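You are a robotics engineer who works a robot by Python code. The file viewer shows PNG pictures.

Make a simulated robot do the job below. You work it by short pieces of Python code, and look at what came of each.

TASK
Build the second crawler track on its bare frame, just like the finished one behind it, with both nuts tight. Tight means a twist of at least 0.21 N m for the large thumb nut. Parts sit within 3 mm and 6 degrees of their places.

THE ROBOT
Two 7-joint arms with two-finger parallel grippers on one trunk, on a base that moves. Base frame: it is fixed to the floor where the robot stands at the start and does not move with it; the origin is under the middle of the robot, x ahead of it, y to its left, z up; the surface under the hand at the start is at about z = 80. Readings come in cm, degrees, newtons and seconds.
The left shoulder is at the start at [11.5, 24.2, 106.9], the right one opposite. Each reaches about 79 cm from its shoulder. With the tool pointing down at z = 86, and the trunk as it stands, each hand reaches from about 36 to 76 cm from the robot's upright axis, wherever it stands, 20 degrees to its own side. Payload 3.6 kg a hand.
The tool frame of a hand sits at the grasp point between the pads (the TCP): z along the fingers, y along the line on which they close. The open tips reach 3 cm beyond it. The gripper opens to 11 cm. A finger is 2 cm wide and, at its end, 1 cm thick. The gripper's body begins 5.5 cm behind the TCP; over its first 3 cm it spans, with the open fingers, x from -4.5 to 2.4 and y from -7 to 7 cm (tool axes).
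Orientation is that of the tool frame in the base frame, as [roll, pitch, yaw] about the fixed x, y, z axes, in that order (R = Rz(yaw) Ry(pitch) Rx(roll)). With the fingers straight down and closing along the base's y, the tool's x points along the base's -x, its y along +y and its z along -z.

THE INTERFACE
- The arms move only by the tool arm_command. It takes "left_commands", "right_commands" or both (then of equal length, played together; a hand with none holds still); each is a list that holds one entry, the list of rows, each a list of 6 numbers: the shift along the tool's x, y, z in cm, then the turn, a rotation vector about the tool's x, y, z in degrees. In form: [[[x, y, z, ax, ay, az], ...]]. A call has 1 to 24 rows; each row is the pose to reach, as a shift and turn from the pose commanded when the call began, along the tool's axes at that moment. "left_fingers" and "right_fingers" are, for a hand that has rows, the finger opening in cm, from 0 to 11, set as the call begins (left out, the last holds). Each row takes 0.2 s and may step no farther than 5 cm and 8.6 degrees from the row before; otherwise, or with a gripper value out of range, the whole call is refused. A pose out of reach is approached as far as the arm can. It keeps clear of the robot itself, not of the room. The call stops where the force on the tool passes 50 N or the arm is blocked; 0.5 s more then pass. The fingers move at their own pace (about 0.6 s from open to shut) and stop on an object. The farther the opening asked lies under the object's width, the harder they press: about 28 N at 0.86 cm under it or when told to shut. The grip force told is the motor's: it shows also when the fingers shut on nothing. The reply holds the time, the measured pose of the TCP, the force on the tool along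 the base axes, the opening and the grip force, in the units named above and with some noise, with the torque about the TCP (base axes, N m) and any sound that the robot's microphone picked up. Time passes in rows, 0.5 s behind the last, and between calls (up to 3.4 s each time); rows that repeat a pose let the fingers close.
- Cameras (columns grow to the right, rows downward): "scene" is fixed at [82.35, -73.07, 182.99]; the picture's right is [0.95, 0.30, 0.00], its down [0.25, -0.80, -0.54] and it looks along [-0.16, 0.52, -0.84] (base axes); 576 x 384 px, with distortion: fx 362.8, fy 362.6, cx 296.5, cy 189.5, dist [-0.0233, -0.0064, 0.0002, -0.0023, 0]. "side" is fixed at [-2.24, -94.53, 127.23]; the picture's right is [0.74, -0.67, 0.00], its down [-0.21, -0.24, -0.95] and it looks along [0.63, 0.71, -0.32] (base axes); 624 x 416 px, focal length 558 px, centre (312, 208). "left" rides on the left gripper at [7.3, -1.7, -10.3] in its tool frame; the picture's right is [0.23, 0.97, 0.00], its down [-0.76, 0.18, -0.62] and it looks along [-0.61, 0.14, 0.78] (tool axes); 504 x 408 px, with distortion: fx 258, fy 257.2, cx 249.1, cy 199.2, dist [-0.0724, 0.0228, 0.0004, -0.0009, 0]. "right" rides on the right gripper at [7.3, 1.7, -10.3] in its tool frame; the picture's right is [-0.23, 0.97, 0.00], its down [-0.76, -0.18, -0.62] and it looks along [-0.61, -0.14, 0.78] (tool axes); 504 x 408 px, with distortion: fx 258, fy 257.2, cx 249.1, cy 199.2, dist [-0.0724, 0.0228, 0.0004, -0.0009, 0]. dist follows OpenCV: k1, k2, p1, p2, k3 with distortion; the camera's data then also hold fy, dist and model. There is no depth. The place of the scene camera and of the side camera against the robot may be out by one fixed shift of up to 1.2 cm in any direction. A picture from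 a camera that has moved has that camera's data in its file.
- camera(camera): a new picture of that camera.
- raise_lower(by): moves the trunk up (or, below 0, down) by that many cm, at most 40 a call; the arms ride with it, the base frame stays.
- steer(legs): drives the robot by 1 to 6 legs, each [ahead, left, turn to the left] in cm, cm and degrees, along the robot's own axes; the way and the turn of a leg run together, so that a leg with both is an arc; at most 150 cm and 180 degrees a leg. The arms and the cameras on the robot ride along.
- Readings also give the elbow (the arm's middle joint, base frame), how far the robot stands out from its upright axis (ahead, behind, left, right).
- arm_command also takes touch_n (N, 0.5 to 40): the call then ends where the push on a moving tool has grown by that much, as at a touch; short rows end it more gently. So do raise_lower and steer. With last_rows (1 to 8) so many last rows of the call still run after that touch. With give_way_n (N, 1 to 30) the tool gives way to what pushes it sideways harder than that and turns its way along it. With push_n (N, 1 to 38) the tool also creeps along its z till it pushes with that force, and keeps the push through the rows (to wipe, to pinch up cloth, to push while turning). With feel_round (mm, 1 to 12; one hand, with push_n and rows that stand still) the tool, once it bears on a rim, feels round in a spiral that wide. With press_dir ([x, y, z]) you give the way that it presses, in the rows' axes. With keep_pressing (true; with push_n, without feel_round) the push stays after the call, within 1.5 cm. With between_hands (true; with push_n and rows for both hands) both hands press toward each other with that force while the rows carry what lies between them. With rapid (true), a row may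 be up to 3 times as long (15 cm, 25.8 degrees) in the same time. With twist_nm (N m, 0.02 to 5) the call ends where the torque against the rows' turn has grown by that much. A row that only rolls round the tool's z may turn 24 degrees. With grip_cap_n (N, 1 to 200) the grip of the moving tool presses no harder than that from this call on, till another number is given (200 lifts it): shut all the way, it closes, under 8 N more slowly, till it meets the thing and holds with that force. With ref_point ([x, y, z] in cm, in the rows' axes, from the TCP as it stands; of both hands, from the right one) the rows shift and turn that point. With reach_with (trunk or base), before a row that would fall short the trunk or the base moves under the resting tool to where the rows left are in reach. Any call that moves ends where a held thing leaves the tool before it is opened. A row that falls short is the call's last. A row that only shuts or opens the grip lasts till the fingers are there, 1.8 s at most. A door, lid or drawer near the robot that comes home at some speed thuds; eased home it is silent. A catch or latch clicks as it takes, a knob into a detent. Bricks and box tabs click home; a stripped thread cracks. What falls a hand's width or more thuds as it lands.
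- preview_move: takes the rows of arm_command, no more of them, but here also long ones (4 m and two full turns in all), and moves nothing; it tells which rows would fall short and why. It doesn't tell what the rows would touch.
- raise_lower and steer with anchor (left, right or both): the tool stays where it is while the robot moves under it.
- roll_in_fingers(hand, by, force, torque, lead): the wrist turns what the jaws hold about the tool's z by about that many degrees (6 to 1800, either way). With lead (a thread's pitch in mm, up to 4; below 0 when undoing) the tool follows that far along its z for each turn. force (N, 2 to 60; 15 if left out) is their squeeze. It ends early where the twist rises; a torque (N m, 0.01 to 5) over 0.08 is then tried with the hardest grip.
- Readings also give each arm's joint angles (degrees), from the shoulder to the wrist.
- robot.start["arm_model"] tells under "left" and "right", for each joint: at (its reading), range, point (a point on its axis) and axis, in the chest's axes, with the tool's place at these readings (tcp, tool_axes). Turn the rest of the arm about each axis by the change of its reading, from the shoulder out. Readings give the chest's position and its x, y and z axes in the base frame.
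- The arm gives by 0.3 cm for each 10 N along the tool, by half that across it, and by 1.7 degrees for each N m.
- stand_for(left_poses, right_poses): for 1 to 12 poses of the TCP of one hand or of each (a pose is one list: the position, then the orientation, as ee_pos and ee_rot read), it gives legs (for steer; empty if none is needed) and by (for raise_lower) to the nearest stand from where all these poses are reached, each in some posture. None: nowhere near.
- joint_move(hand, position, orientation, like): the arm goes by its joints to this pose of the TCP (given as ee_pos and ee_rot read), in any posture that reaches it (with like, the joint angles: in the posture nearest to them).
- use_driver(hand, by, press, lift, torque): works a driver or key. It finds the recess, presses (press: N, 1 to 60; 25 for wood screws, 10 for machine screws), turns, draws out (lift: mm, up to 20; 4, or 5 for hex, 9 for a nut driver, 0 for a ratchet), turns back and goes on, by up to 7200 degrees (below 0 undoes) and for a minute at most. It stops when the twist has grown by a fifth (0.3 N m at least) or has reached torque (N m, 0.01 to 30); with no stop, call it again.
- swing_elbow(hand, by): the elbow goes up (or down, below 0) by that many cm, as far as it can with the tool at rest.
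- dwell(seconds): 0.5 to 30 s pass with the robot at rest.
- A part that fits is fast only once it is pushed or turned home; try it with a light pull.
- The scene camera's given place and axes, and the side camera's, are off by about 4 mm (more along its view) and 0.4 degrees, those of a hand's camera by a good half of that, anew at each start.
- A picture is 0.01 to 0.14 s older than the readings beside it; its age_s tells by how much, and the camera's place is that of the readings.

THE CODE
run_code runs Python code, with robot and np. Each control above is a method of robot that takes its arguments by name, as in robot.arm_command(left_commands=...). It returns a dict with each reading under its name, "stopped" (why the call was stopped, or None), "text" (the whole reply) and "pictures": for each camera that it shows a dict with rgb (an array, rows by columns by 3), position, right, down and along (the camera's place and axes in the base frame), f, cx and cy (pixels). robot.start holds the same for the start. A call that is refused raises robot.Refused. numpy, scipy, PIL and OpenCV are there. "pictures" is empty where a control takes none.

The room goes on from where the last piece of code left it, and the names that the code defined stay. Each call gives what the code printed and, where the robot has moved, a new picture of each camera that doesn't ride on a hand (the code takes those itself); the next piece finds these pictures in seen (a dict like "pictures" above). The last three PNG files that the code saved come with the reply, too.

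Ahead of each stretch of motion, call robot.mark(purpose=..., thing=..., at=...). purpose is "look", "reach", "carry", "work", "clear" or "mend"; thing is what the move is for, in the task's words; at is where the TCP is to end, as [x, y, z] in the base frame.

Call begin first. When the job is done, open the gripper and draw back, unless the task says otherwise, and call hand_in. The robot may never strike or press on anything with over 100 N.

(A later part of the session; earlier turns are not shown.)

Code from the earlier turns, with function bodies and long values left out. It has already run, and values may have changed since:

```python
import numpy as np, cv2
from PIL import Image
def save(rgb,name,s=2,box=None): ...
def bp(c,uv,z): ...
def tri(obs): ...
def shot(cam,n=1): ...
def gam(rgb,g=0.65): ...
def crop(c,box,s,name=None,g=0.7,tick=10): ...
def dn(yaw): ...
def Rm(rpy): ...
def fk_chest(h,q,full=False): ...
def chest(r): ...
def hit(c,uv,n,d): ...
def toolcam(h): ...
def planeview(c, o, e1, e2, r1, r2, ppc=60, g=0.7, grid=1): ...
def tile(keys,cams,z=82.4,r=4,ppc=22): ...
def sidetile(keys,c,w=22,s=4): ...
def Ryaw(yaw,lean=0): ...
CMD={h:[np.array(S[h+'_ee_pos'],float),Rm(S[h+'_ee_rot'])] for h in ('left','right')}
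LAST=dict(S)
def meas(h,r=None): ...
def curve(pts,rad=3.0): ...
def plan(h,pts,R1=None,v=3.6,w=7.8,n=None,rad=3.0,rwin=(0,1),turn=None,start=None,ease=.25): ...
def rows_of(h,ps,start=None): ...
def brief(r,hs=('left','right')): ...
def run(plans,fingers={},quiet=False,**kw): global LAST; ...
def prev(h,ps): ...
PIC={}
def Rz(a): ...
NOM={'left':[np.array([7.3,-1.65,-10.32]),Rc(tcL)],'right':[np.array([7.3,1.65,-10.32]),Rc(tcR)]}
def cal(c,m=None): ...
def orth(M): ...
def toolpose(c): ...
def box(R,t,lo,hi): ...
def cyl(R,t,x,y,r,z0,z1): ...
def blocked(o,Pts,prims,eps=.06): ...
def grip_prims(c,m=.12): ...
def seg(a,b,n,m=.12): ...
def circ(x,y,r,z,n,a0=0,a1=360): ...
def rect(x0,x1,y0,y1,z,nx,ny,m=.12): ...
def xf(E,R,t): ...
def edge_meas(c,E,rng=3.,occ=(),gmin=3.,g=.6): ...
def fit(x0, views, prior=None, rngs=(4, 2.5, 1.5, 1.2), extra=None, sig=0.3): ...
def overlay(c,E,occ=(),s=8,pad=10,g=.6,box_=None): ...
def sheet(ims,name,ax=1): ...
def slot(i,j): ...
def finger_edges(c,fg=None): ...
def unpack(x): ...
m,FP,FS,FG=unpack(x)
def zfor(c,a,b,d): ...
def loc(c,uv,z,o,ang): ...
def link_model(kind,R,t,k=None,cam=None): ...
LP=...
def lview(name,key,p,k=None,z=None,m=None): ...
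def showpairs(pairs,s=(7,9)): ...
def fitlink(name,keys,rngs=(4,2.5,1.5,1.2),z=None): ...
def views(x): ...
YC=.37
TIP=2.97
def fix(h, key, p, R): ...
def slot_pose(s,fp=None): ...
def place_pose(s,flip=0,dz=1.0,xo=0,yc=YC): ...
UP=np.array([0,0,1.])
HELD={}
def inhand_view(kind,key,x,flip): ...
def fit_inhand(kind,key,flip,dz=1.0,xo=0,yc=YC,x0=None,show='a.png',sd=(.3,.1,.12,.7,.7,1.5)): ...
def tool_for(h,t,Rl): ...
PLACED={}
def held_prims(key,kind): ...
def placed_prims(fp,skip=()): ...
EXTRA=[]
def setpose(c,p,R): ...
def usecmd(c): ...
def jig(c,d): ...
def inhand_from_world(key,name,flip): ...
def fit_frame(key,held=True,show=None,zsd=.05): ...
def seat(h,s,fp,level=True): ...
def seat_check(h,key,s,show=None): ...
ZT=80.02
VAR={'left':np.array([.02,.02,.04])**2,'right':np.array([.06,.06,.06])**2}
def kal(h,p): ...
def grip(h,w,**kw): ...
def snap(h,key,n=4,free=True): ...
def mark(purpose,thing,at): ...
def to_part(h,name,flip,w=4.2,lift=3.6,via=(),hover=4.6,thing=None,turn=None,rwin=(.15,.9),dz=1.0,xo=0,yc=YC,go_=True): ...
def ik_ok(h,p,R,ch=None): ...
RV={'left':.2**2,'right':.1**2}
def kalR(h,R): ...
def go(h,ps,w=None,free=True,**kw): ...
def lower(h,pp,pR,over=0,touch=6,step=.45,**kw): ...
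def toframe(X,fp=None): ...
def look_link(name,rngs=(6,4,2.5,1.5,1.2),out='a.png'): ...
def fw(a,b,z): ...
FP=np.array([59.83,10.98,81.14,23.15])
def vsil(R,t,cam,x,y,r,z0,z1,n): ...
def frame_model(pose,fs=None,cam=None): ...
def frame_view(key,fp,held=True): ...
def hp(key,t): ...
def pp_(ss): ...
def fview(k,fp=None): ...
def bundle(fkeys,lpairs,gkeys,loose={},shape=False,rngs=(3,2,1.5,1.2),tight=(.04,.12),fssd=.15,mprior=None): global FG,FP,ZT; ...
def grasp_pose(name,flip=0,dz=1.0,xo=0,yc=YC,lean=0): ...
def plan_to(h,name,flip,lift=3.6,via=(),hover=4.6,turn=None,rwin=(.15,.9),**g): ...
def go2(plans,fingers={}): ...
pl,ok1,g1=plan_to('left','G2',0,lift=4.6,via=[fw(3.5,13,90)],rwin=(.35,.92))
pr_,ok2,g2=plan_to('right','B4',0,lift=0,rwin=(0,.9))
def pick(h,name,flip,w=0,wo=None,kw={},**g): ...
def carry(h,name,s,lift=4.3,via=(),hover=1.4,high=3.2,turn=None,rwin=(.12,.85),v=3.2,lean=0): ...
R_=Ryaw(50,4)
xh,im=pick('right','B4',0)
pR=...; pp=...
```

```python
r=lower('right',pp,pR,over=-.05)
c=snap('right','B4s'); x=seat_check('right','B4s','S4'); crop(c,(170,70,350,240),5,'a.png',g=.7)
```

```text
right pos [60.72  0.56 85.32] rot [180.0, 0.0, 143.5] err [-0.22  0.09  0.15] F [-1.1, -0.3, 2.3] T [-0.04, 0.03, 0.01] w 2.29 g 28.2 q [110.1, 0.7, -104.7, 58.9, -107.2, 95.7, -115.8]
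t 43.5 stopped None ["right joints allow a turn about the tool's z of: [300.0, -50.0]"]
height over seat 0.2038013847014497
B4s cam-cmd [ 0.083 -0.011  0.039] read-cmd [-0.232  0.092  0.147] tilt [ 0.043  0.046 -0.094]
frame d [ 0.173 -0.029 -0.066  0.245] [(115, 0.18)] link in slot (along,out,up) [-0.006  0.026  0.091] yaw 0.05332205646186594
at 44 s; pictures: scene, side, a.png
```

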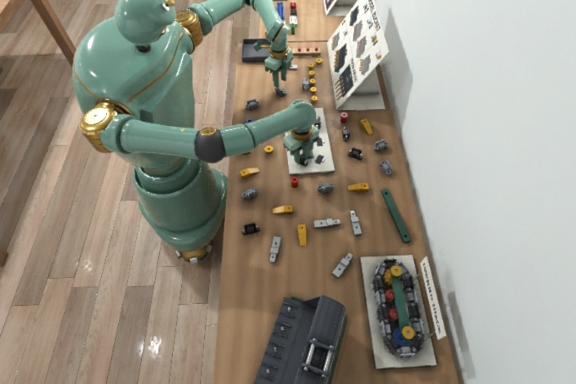

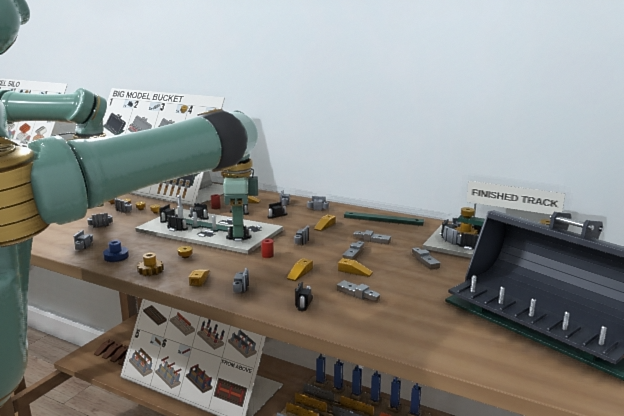

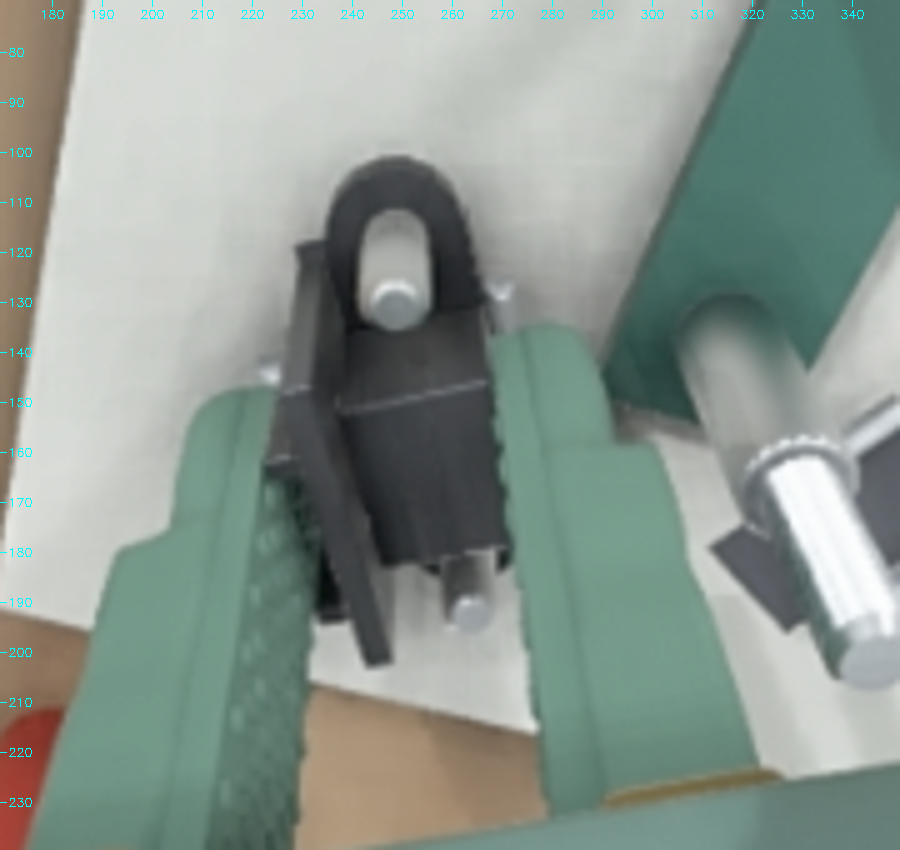

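```python
PLACED['S4']='B4'
SH=dict(dz=2.36,yc=1.215)
mark('clear','black track link',CMD['right'][0]+3.6*UP)
grip('right',3.0)
ps,ok,g=plan_to('right','B5',0,lift=4.4,hover=3.4,rwin=(.2,.92),**SH)
if ok:
    mark('reach','black track link',g); go('right',ps); snap('right','B5a'); look_link('B5')
```

```text
right pos [60.82  0.41 85.22] rot [180.0, -0.1, 143.5] err [-0.13 -0.06  0.05] F [-0.3, 0.0, 0.5] T [0.02, -0.02, -0.01] w 3.0 g 0.0 q [110.0, 0.6, -104.8, 58.6, -107.1, 95.8, -116.0]
t 44.1 stopped None ["right joints allow a turn about the tool's z of: [300.0, -50.0]"]
right 26 every row is in reach
right pos [ 53.06 -28.4   88.76] rot [180.0, 0.0, 34.5] err [-0.15  0.05  0.03] F [0.4, -0.4, 0.3] T [-0.03, 0.02, -0.02] w 3.0 g 0.1 q [113.6, 54.9, -99.1, 103.9, -119.1, 104.7, -19.0]
t 50.2 stopped None ["right joints allow a turn about the tool's z of: [220.0, -160.0]"]
B5a cam-cmd [ 0.013 -0.096 -0.009] read-cmd [-0.122  0.058  0.025] tilt [-0.043 -0.052  0.085]
B5 [ 53.985 -29.445  33.594] [0.005 0.004 0.164] [(93, 0.24)]
at 50 s; pictures: scene, side, a.png
```

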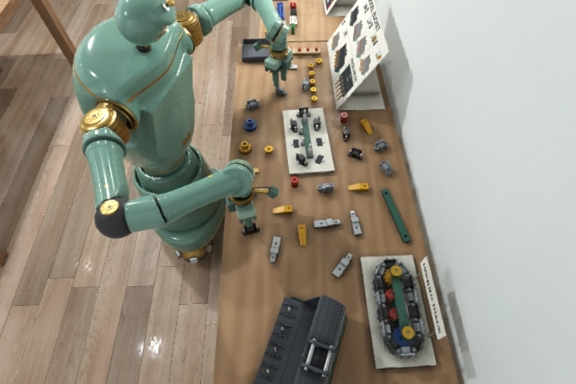

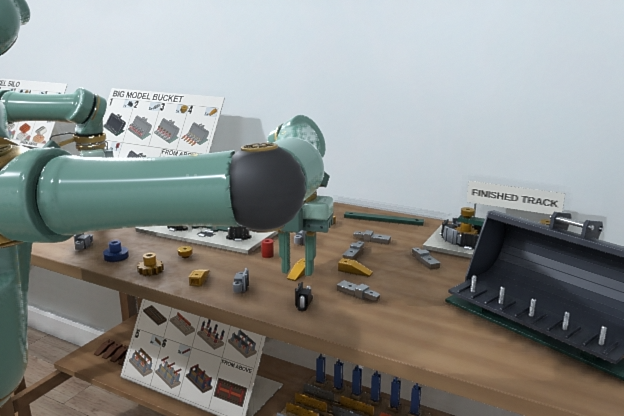

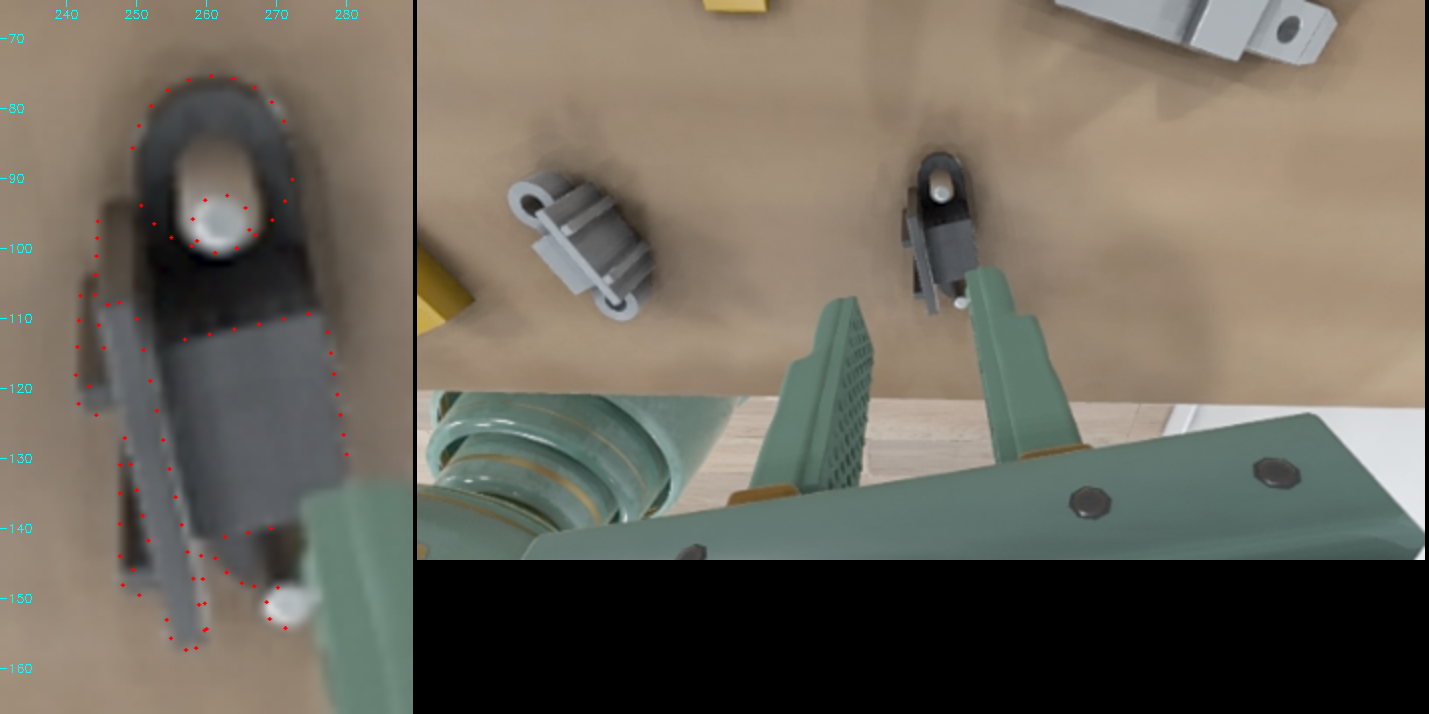

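```python
SH=dict(dz=2.42,yc=1.215)
xh,im=pick('right','B5',0,wo=1.9,**SH)
Image.fromarray(im).save('a.png')
```

```text
right pos [ 53.22 -28.5   85.51] rot [179.8, 0.0, 33.5] err [-0.07 -0.06  0.1 ] F [0.8, 0.3, 2.0] T [-0.06, 0.0, 0.05] w 0.62 g 27.7 q [109.2, 54.5, -99.3, 103.2, -120.4, 100.5, -16.1]
t 52.4 stopped None ["right joints allow a turn about the tool's z of: [210.0, -160.0]"]
B5g cam-cmd [ 0.003 -0.097  0.083] read-cmd [-0.073 -0.036  0.087] tilt [ 0.029  0.042 -0.021]
[0.036 1.215 5.422 0.    0.    0.   ]
in hand [-0.037  1.231  5.427 -0.044  0.005 -0.295] [0.011 0.007 0.026 0.131 0.139 0.219] [(54, 0.28)]
at 52 s; pictures: scene, side, a.png
```

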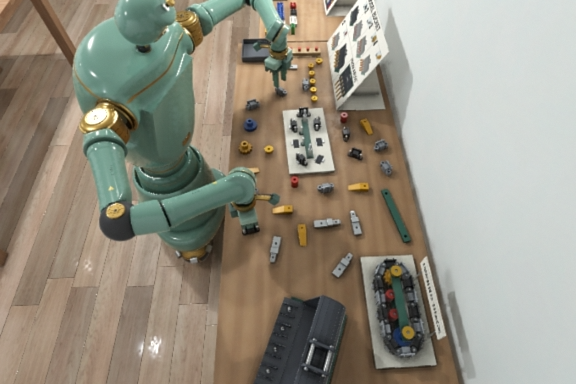

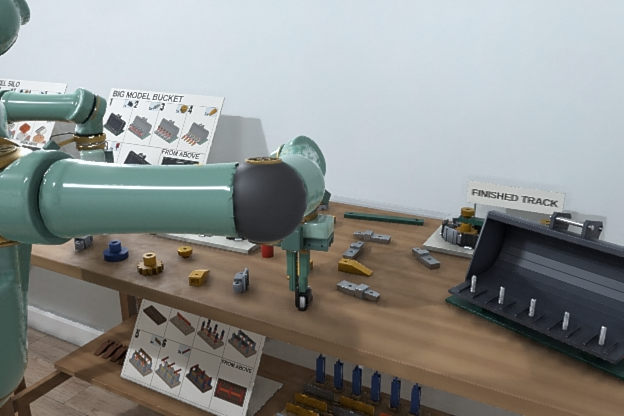

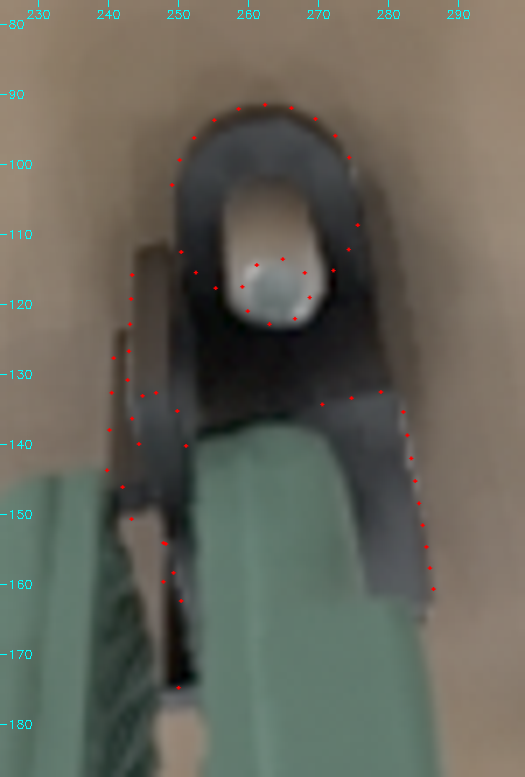

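```python
c=carry('right','B5','S5',lift=5.2,high=4.0,via=[fw(-6,-9,90.8)])
if c:
    fp=fit_frame('B5h',show='b.png'); pp,pR=seat('right','S5',fp)
    sheet([crop(PIC['B5g'],(225,80,300,190),7,g=.5),crop(PIC['B5h'],(225,80,300,190),7,g=.5)],'a.png')
```

```text
19 every row is in reach
right pos [55.74  7.08 87.99] rot [-179.9, 0.1, 112.9] err [-0.09 -0.03  0.06] F [0.6, 0.1, -0.3] T [-0.02, -0.02, 0.01] w 0.62 g 28.5 q [112.1, -5.7, -100.6, 63.1, -109.8, 100.1, -76.3]
t 56.5 stopped None ["right joints allow a turn about the tool's z of: [270.0, -90.0]"]
B5h cam-cmd [ 0.114  0.02  -0.114] read-cmd [-0.091 -0.03   0.07 ] tilt [-0.203  0.197 -0.105]
frame [59.952 10.987 81.108 23.377] d [0.092 0.012 0.006 0.127] [0.005 0.006 0.011 0.034] [(110, 0.16)]
correction [ 0.097  0.008 -1.385] turn 0.14028953346689832
at 57 s; pictures: scene, side, b.png, a.png
```

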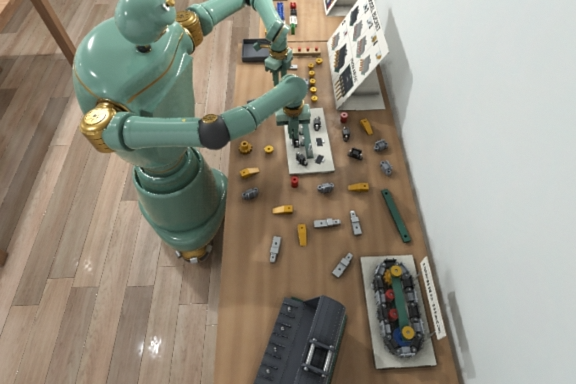

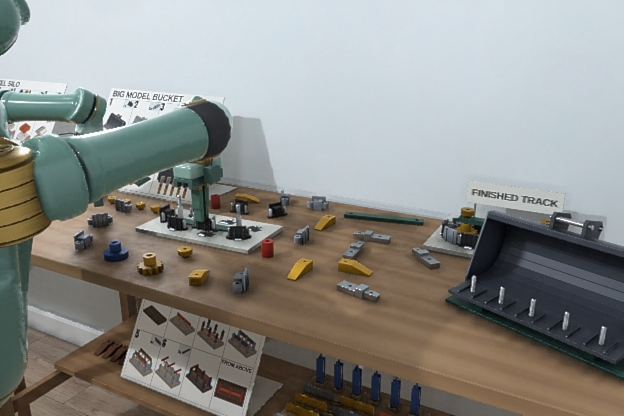

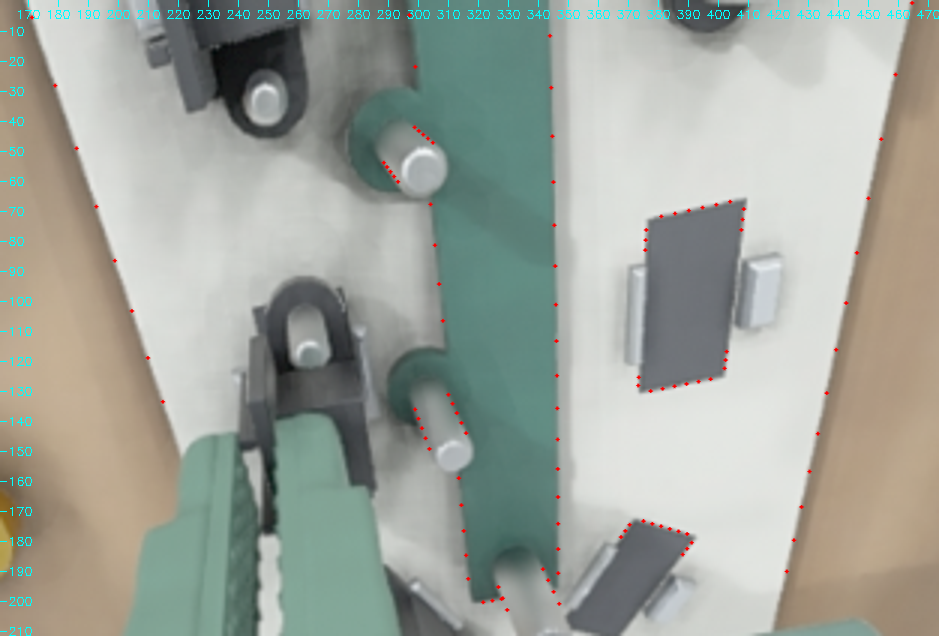

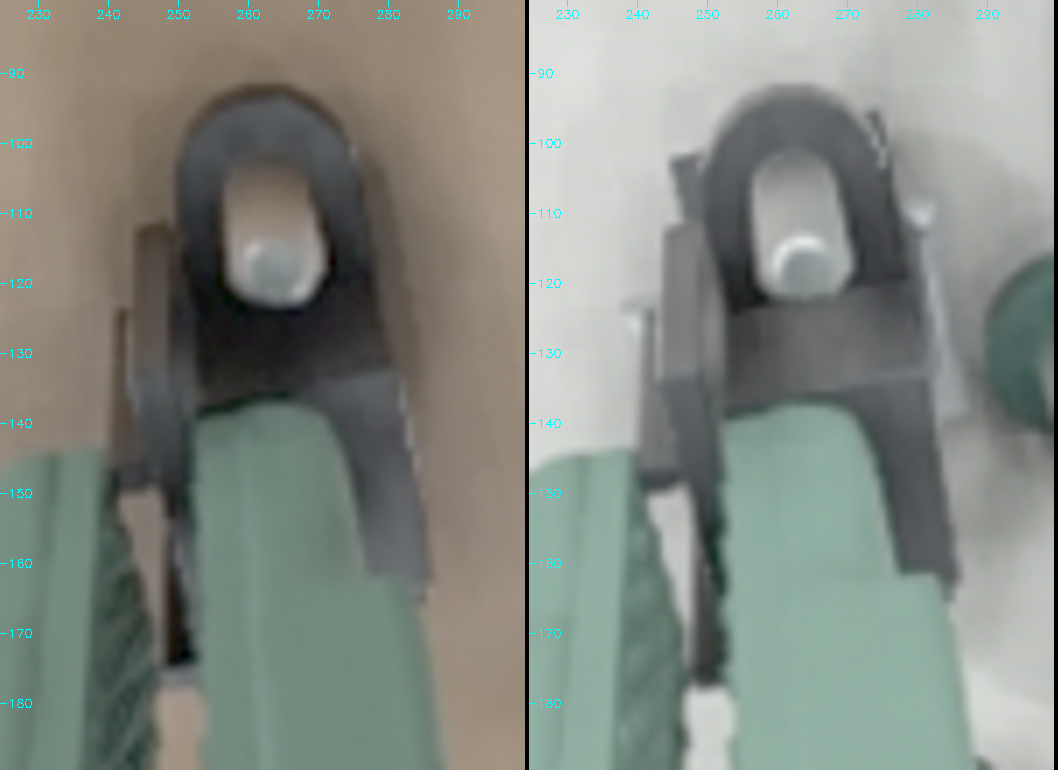

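```python
r=lower('right',pp,pR,over=-.05)
c=snap('right','B5s'); x=seat_check('right','B5s','S5'); crop(c,(170,20,350,220),5,'a.png',g=.7)
for f in (0,1):
    gp,gR=grasp_pose('G4',f); pp2,pR2=place_pose('T45',f)
    for tn in (None,):
        print('G4',f,np.degrees(np.arctan2(gR[1,0],gR[0,0])),prev('right',plan('right',[gp+5*UP,gp],gR,v=5,w=8.5)+plan('right',[gp+5*UP,pp2+5*UP,pp2],pR2,start=(gp,gR),v=5,w=8.5)))
```

```text
right pos [55.76  7.11 86.76] rot [-180.0, 0.1, 112.9] err [-0.17 -0.01  0.17] F [-0.4, 0.4, 1.8] T [0.01, -0.02, 0.04] w 0.62 g 28.1 q [110.7, -5.9, -101.1, 62.7, -110.2, 98.8, -75.8]
t 57.5 stopped None ["right joints allow a turn about the tool's z of: [270.0, -90.0]"]
height over seat 0.22499064953099435
B5s cam-cmd [ 0.018 -0.026 -0.045] read-cmd [-0.171 -0.004  0.182] tilt [-0.094  0.094 -0.284]
frame d [ 0.141 -0.024 -0.103  0.272] [(102, 0.16)] link in slot (along,out,up) [0.058 0.035 0.152] yaw -0.1451194201355861
G4 0 -134.93585658260645 right hand would fall short: row 9 (row 9: joint 7 at its end (1 is at the shoulder); short by 1.1 cm and 5.0 degrees; another posture of the arm reaches the last pose; with reach_with the robot looks for a place from which the rows are in reach)
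G4 1 45.06414341739355 every row is in reach
at 58 s; pictures: scene, side, a.png
```

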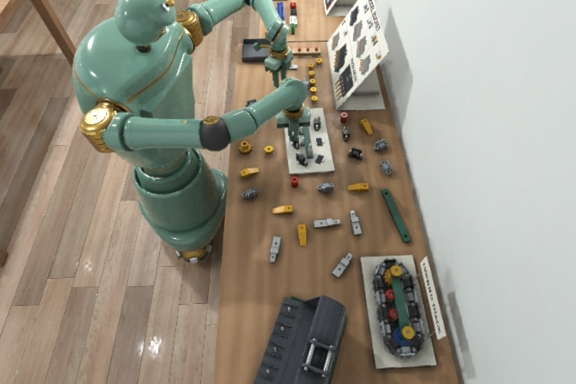

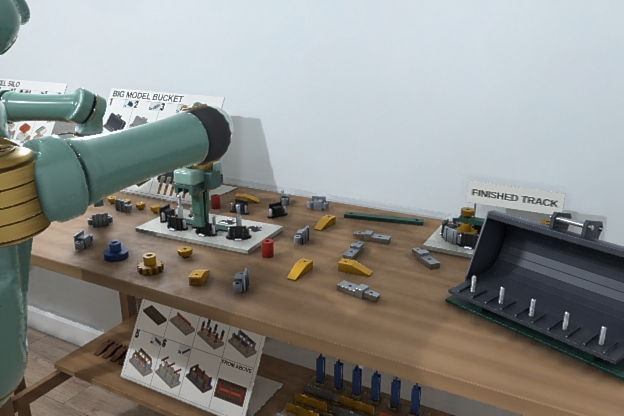

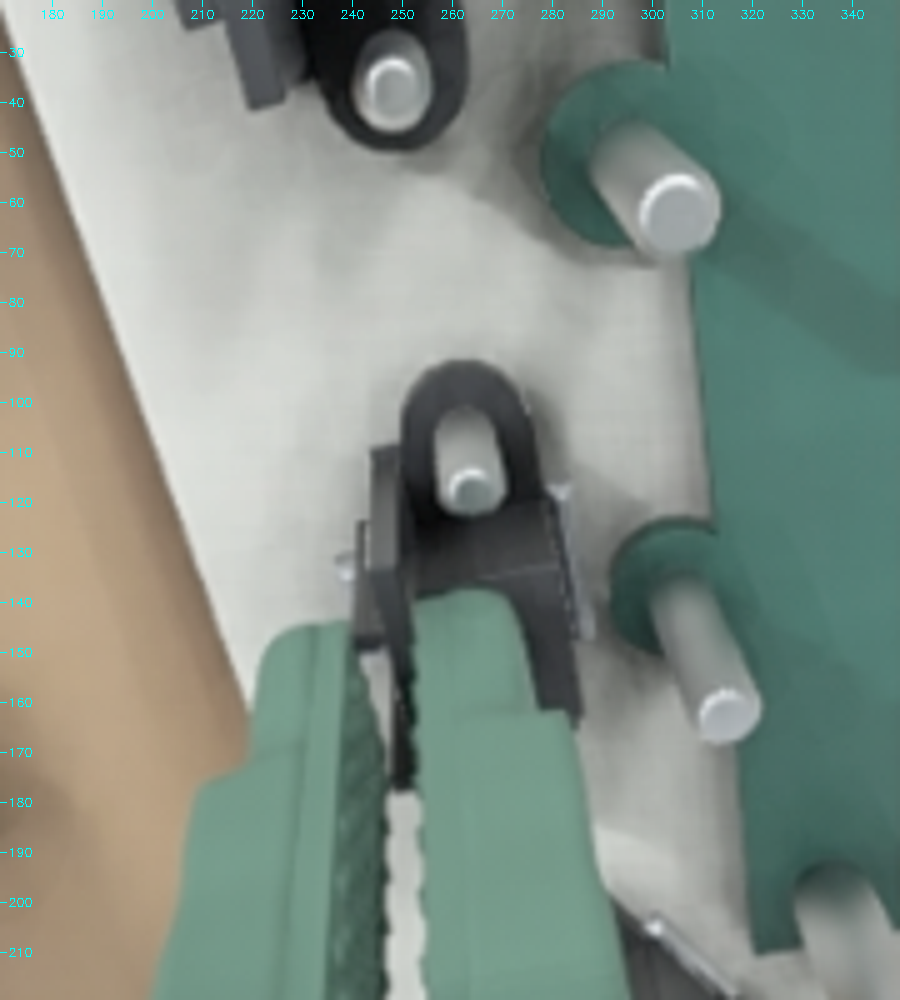

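```python
PLACED['S5']='B5'
mark('clear','black track link',CMD['right'][0]+2.6*UP)
grip('right',1.6)
ps,ok,g=plan_to('right','G4',1,lift=3.2,rwin=(.15,.92))
if ok:
    mark('reach','grey track link',g); go('right',ps); snap('right','G4a'); look_link('G4')
```

```text
right pos [55.82  7.08 86.63] rot [-180.0, 0.1, 112.9] err [-0.11 -0.03  0.05] F [-0.7, 0.1, 0.8] T [0.03, -0.01, 0.0] w 1.62 g 0.0 q [110.6, -6.0, -101.2, 62.5, -110.2, 98.8, -75.9]
t 58.1 stopped None ["right joints allow a turn about the tool's z of: [270.0, -90.0]"]
right 16 every row is in reach
right pos [ 48.88 -17.42  88.67] rot [-179.8, -0.1, 45.3] err [-0.22 -0.03  0.1 ] F [0.3, 0.4, 0.3] T [0.02, 0.0, -0.03] w 1.62 g 0.0 q [111.0, 43.2, -95.6, 112.9, -119.7, 104.8, -8.7]
t 61.6 stopped None ["right joints allow a turn about the tool's z of: [210.0, -170.0]"]
G4a cam-cmd [ 0.042 -0.022 -0.003] read-cmd [-0.193 -0.025  0.082] tilt [0.282 0.149 0.076]
G4 [  48.873  -17.073 -135.12 ] [0.004 0.004 0.126] [(105, 0.16)]
at 62 s; pictures: scene, side, a.png
```

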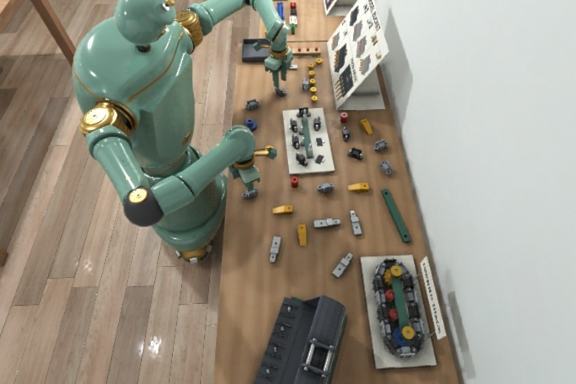

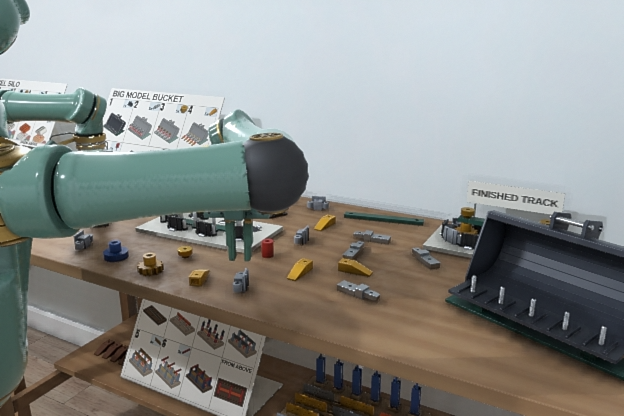

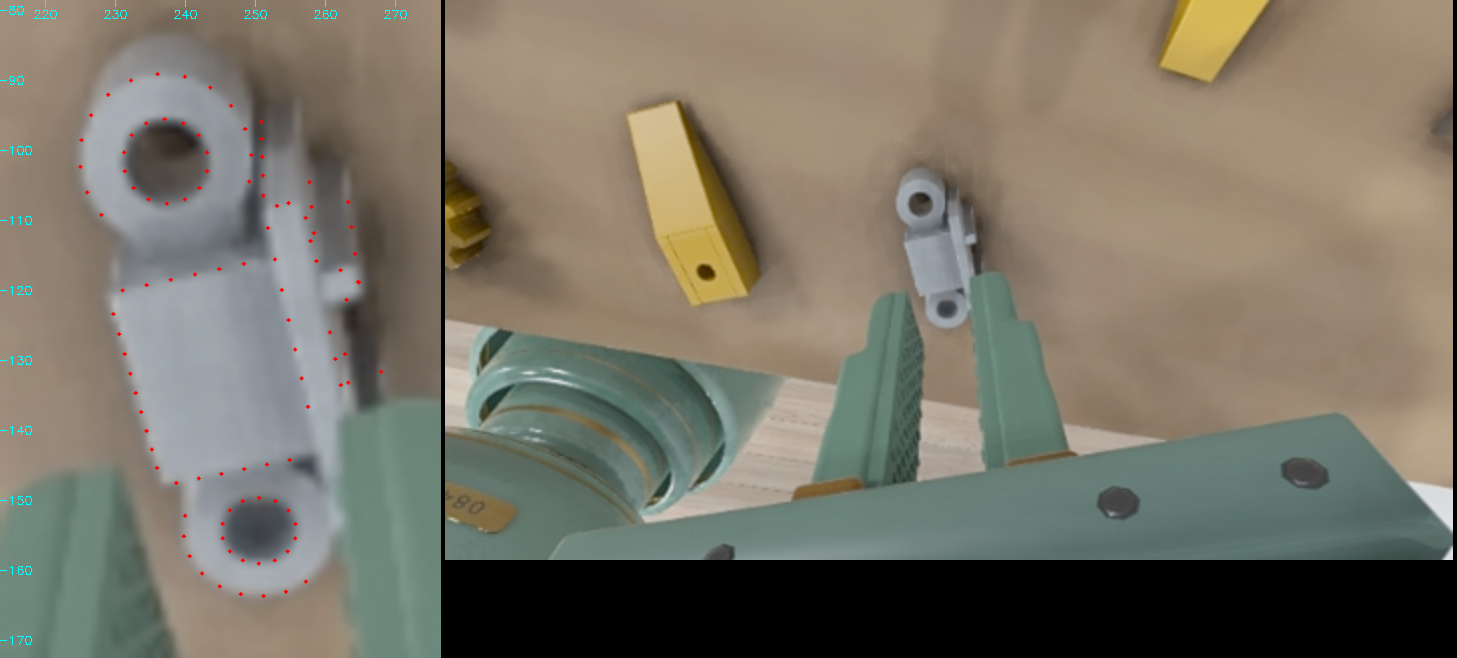

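```python
xh,im=pick('right','G4',1,wo=3.8)
Image.fromarray(im).save('a.png')
ORDER=['S0','T01','S1','T12','S2','T23','S3','T34','S4','T45','S5','T56','S6','T60']
OFFS={}
def placed_pose(s,fp,d):
    t,a=slot_pose(s,fp); return t+Rz(a)@np.array([d[0],d[1],.08]),a+d[2]
def held_true(key,kind):
    c=PIC[key]; p,R=toolpose(c); th,Rh=HELD[c['hand']][:2]; R2=R@Rh; t=p+R@th
    return [box(R2,t,(-1.9,.75,-.1),(1.9,1.7,3.2)),box(R2,t,(-2,-.9,-.1),(2,.9,2.4)),cyl(R2,t,2,0,.9,.2,1.95),cyl(R2,t,-2,0,.9,.2,1.95)]
def scene_views(key,x,ss,held=True):
    c=PIC[key]; cc=cal(c); fp=x[:4]; g=grip_prims(c,.2)+(held_true(key,'G') if held else [])+[cyl(Rz(fp[3]),fp[:3],*e) for e in EXTRA]
    E,occ=frame_model(fp,None,cc); Ms=[]
    for i,s in enumerate(ss):
        t,a=placed_pose(s,fp,x[4+3*i:7+3*i]); Ms.append(link_model(PLACED[s][0],Rz(a),t,None,cc))
    allo=occ+g+[o for m_ in Ms for o in m_[1]]+placed_prims(fp,skip=ss)
    return [(cc,E,occ+g+placed_prims(fp))]+[(cc,m_[0],allo) for m_ in Ms]
def fit_scene(key,ss,held=True,show='b.png',s_=4,box_=None):
    x0=np.r_[FP,np.zeros(3*len(ss))]
    x,sd,info=fit(x0,lambda x:scene_views(key,x,ss,held),(x0,np.r_[.5,.5,.1,1,[.06,.05,1.]*len(ss)]),(4,2.5,1.5,1.2))
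    print('frame d',x[:4]-FP,sd[:4],info)
    for i,s in enumerate(ss): print(' ',s,x[4+3*i:7+3*i],sd[4+3*i:7+3*i])
    if show:
        V=scene_views(key,x,ss,held); E=np.vstack([v[1][~blocked(v[0]['position'],v[1][:,:3],v[2])] for v in V])
        Image.fromarray(overlay(V[0][0],E,(),s=s_,box_=box_ or (130,0,400,250))).save(show)
    return x
def seat_grey(h,key,s,inward=.015):
    i=ORDER.index(s); a_,b_=ORDER[i-1],ORDER[(i+1)%14]; x=fit_scene(key,[a_,b_])
    t1,a1=placed_pose(a_,x[:4],x[4:7]); t2,a2=placed_pose(b_,x[:4],x[7:10])
    p1=t1+Rz(a1)@np.array([2,0,0]); p2=t2+Rz(a2)@np.array([-2,0,0]); d=p2-p1; a=np.degrees(np.arctan2(d[1],d[0]))
    ts,as_=slot_pose(s,x[:4]); t=(p1+p2)/2-inward*Rz(a)[:,1]
    print('pin gap',np.linalg.norm(d),'mid off',Rz(as_).T@(t-ts),'yaw off',(a-as_+180)%360-180)
    a=as_+.6*((a-as_+180)%360-180); t=ts+.7*(t-ts); t[2]=ts[2]+.08
    th,Rh=HELD[h][:2]; cur=CMD[h][1]@Rh; da=(a-np.degrees(np.arctan2(cur[1,0],cur[0,0]))+180)%360-180
    R=Rz(da)@CMD[h][1]; p=t-R@th; print('correction',p-CMD[h][0],'turn',da); return p,R
if abs(LAST['right_gripper_width']-2.29)<.08:
    c=carry('right','G4','T45',lift=5,hover=3.4,high=4.8)
    if c: pp,pR=seat_grey('right','G4h','T45')
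```

```text
right pos [ 49.18 -17.31  84.12] rot [-180.0, 0.2, 44.8] err [0.04 0.02 0.13] F [0.6, -0.6, 0.6] T [-0.06, 0.01, 0.0] w 2.29 g 27.7 q [105.5, 42.4, -97.5, 112.0, -123.5, 100.1, -5.7]
t 63.9 stopped None ["right joints allow a turn about the tool's z of: [200.0, -170.0]"]
G4g cam-cmd [0.137 0.063 0.022] read-cmd [0.013 0.007 0.124] tilt [-0.057  0.108 -0.162]
[-0.036 -0.37   3.995  0.     0.     0.   ]
in hand [-0.067 -0.404  3.983 -0.183  0.066 -0.261] [0.014 0.006 0.019 0.123 0.123 0.097] [(105, 0.2)]
27 every row is in reach
right pos [58.19  3.72 88.4 ] rot [179.8, -0.1, -66.9] err [-0.02  0.06 -0.09] F [-0.5, -0.2, -0.5] T [-0.02, -0.05, 0.01] w 2.29 g 27.5 q [102.3, -1.3, -83.6, 62.4, -134.4, 115.9, 91.5]
t 69.8 stopped None ["right joints allow a turn about the tool's z of: [90.0, -270.0]"]
G4h cam-cmd [ 0.122 -0.043 -0.03 ] read-cmd [-0.035  0.054 -0.066] tilt [-0.076 -0.013  0.031]
frame d [ 0.097 -0.014  0.008  0.068] [0.008 0.008 0.01  0.056] [(116, 0.18), (99, 0.32), (10, 0.57)]
  S4 [-0.036  0.03   0.316] [0.007 0.006 0.15 ]
  S5 [0.026 0.015 0.208] [0.022 0.031 0.839]
pin gap 4.078135845864033 mid off [-0.013 -0.002  0.08 ] yaw off -0.13705915405739688
correction [ 0.095 -0.023 -3.292] turn -0.04012283347196899
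at 70 s; pictures: scene, side, a.png, b.png
```

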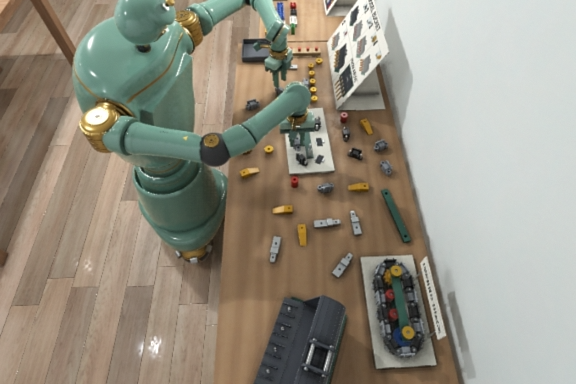

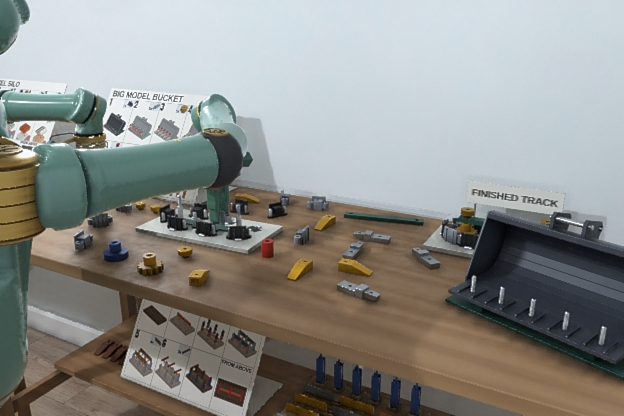

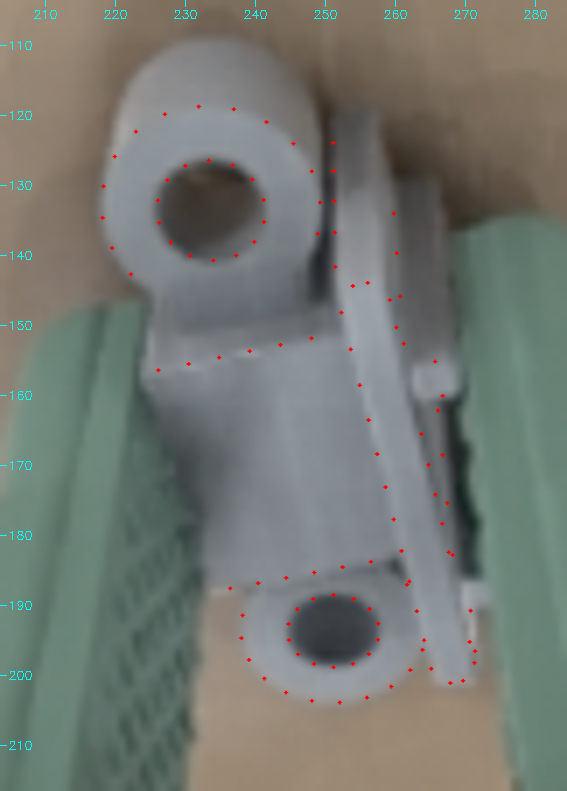

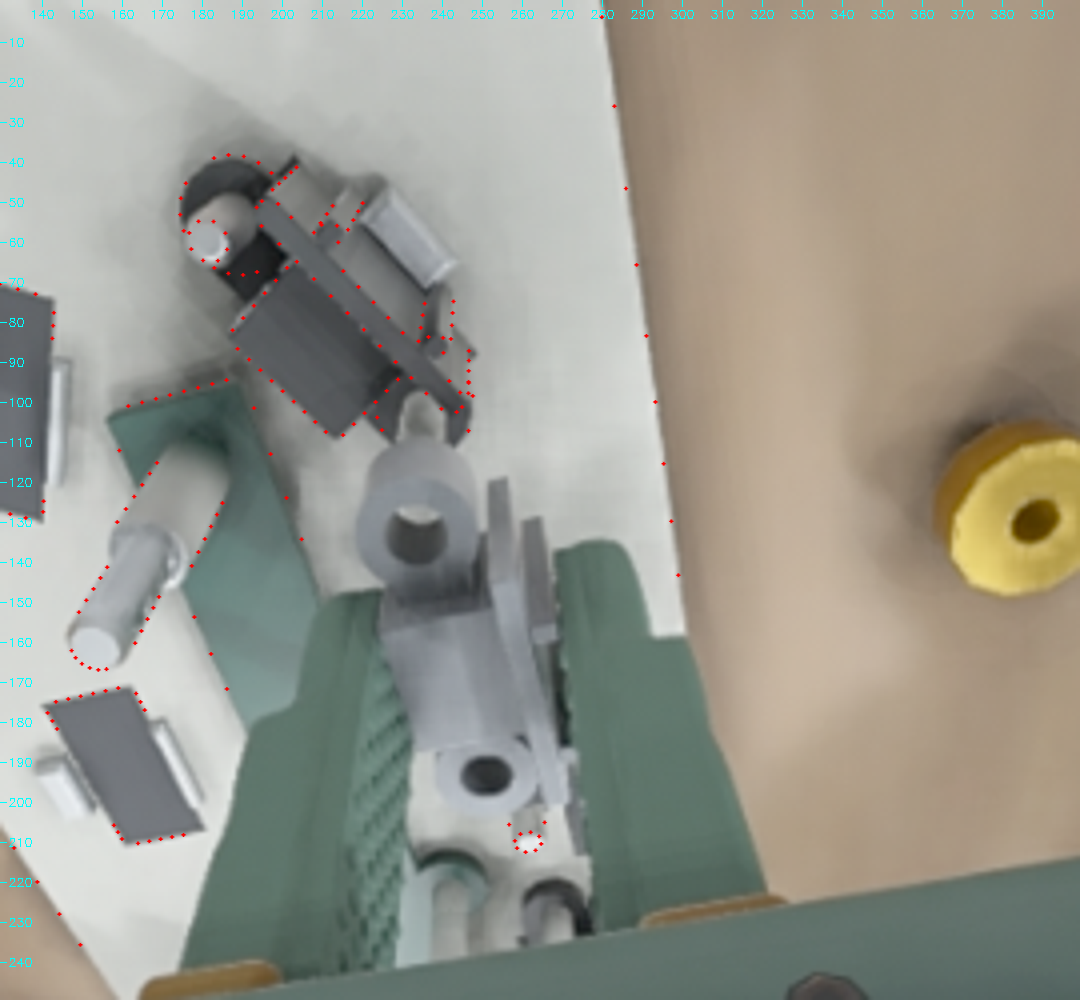

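```python
r=lower('right',pp,pR,over=.03,touch=7,step=.4)
c=snap('right','G4s',free=False); x=seat_check('right','G4s','T45'); crop(c,(170,40,350,240),5,'a.png',g=.7)
```

```text
right pos [58.25  3.73 85.28] rot [179.7, 0.0, -66.9] err [-0.07  0.09  0.14] F [-0.4, -0.5, -0.1] T [-0.01, 0.01, 0.0] w 2.29 g 28.3 q [98.7, -1.4, -84.3, 61.6, -135.4, 112.5, 92.6]
t 72.0 stopped None ["right joints allow a turn about the tool's z of: [90.0, -270.0]"]
height over seat 0.10604728401220598
G4s cam-cmd [ 0.084 -0.026 -0.011] read-cmd [-0.07   0.087  0.136] tilt [-0.11   0.076  0.041]
frame d [ 0.111  0.01  -0.048 -0.062] [(95, 0.18)] link in slot (along,out,up) [-0.035  0.007  0.107] yaw 0.04721395119202043
at 72 s; pictures: scene, side, a.png
```

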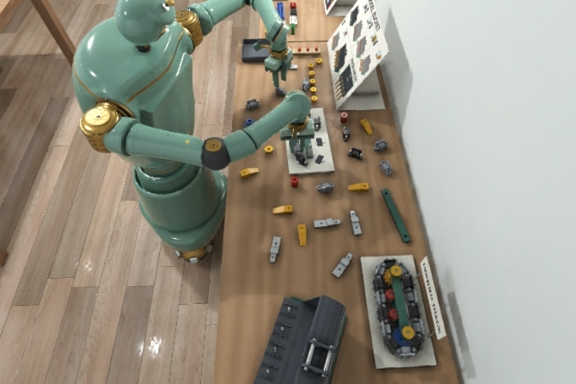

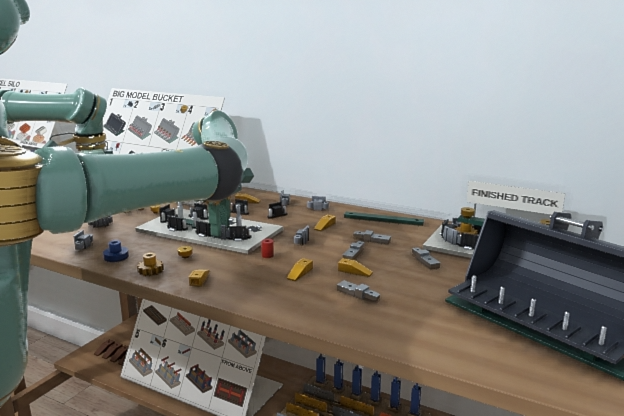

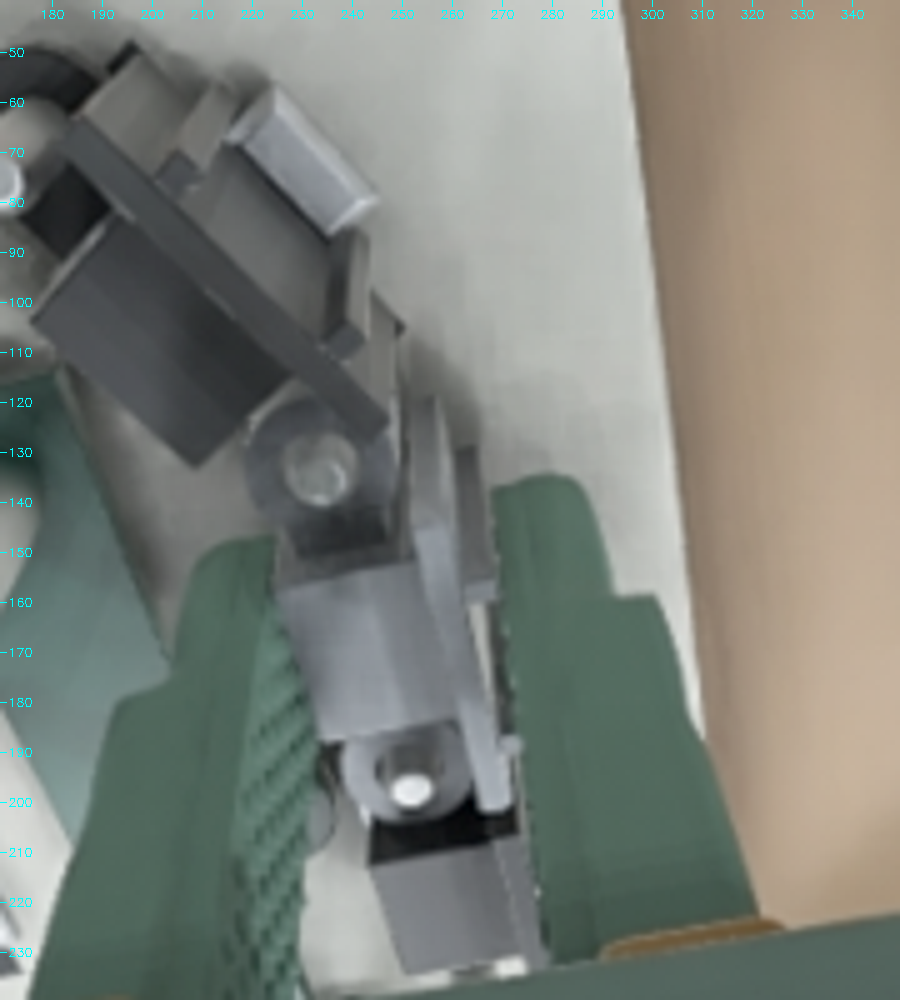

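```python
PLACED['T45']='G4'
def round_model(secs,R,t,cam,hole=None,n=22):
    # secs: (radius,z0,z1) stacked upward
    E=[];occ=[]; 
    for r,z0,z1 in secs:
        occ.append(cyl(R,t,0,0,r-.01,z0,z1-.005)); e,a=vsil(R,t,cam,0,0,r,z0,z1,6); E+=e
        E.append(circ(0,0,r,z1,n)); E.append(circ(0,0,r,z0,n//2,a-80,a+80))
    if hole: E.append(circ(0,0,hole,secs[-1][2],14))
    return xf(np.vstack(E),R,t),occ
I3=np.eye(3)
def rview(key,p,secs,hole,R=I3):
    c=cal(PIC[key]); E,occ=round_model(secs,R,np.array(p,float),c,hole); return c,E,occ+grip_prims(PIC[key],.1)
c=cal(PIC['B4a']); print(tri([(c,((1174-438)/2-.25,202/2-.25)),(cal(PIC['R0']),(267.3,176.2))]))
def fit_round(keys,p,f,q0,qsd=.15,rngs=(4,2.5,1.5,1.2),out='a.png',s=6):
    x0=np.r_[p[:2],q0]; V=lambda x:[rview(k,[x[0],x[1],ZT],*f(x[2:])) for k in keys]
    x,sd,info=fit(x0,V,(x0,np.r_[1,1,[qsd]*len(q0)]),rngs); print(x,sd,info)
    if out: sheet([overlay(*v,s=s if PIC[k]['hand'] in NOM and k not in('L0','R0') else s*2,pad=6) for v,k in zip(V(x),keys)],out)
    return x
X=tri([(c,((1174-438)/2-.25,202/2-.25)),(cal(PIC['R0']),(267.3,176.2))])[0]
xr=fit_round(['B4a','B4g','R0','B5h'][:3],X,lambda q:([(q[0],0,q[1])],q[2]),[1.3,3.4,.45])
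```

```text
(array([61.357, -8.773, 83.574]), [array([-0., -0.]), array([0., 0.])])
[61.534 -8.796  1.245  3.232  0.439] [0.008 0.004 0.004 0.013 0.004] [(58, 0.32), (57, 0.22), (59, 0.37)]
at 72 s; pictures: a.png
```

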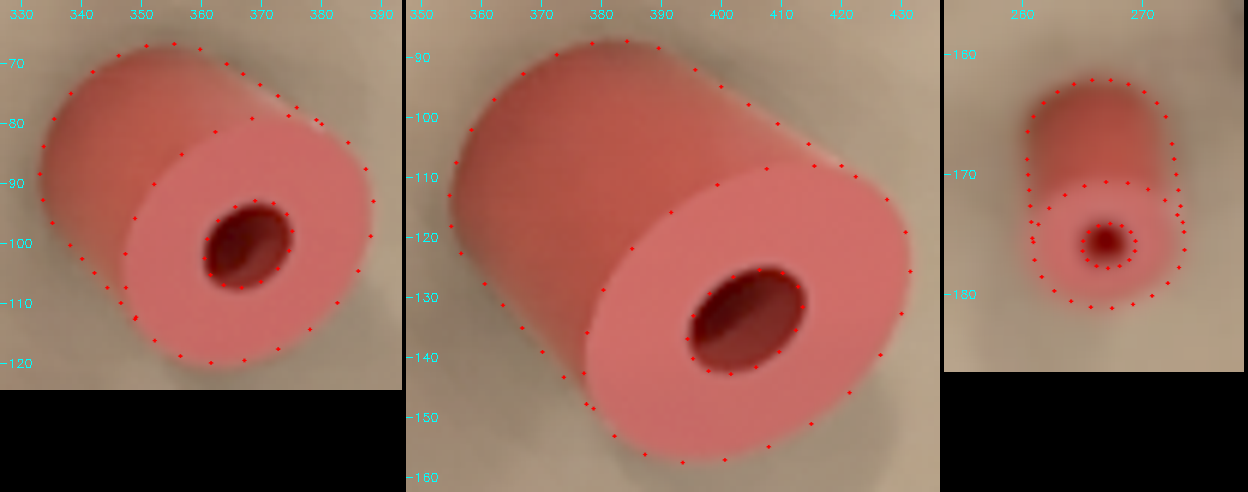

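```python
ROL=([(1.245,0,3.25)],.44)
RP={'R2':xr[:2].copy()}
def plan_pt(h,gp,gR,lift=4.4,via=(),hover=4.6,turn=None,rwin=(.15,.9),**k):
    pts=([CMD[h][0]+lift*UP] if lift else [])+[np.array(v,float) for v in via]+[gp+(hover+.8)*UP,gp+hover*UP]
    ps=plan(h,pts,gR,rwin=rwin,turn=turn,**k); t=prev(h,ps); print(h,len(ps),t); return ps,t.startswith('every')
gp=np.r_[RP['R2'],ZT+1.2+TIP]; gR=Ryaw(23.25)
tp=fw(FS['qa'],-FS['qb'],FP[2]+.5+1.2+TIP)
print(prev('right',plan('right',[gp+5*UP,gp],gR,v=5,w=8.5)+plan('right',[gp+6*UP,tp+4*UP,tp],gR,start=(gp,gR),v=5,w=8.5)))
mark('clear','grey track link',CMD['right'][0]+3.6*UP)
grip('right',3.4)
ps,ok=plan_pt('right',gp,gR,rwin=(.25,.95))
if ok:
    mark('reach','red roller',gp); go('right',ps); snap('right','R2a')
    x=fit_round(['R2a'],RP['R2'],lambda q:ROL,[]); RP['R2']=x[:2]
    save(gam(PIC['R2a']['rgb'][:280]),'b.png',2)
```

```text
every row is in reach
right pos [58.12  3.61 85.13] rot [179.8, 0.0, -67.2] err [-0.2  -0.03 -0.01] F [0.7, -0.2, 0.1] T [0.01, 0.03, -0.01] w 3.4 g 0.0 q [98.6, -1.3, -84.3, 61.9, -135.5, 112.5, 93.0]
t 72.6 stopped None ["right joints allow a turn about the tool's z of: [90.0, -270.0]"]
right 23 every row is in reach
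right pos [61.28 -8.8  88.67] rot [179.9, 0.3, 23.3] err [-0.25 -0.   -0.1 ] F [0.5, -0.3, 0.5] T [0.04, 0.01, -0.02] w 3.4 g 0.1 q [109.1, 16.8, -94.7, 71.1, -119.1, 106.5, -3.1]
t 77.7 stopped None ["right joints allow a turn about the tool's z of: [190.0, -170.0]"]
R2a cam-cmd [-0.029 -0.158 -0.057] read-cmd [-0.202  0.025 -0.072] tilt [0.143 0.159 0.021]
[61.579 -8.832] [0.005 0.005] [(59, 0.15)]
at 78 s; pictures: scene, side, a.png, b.png
```

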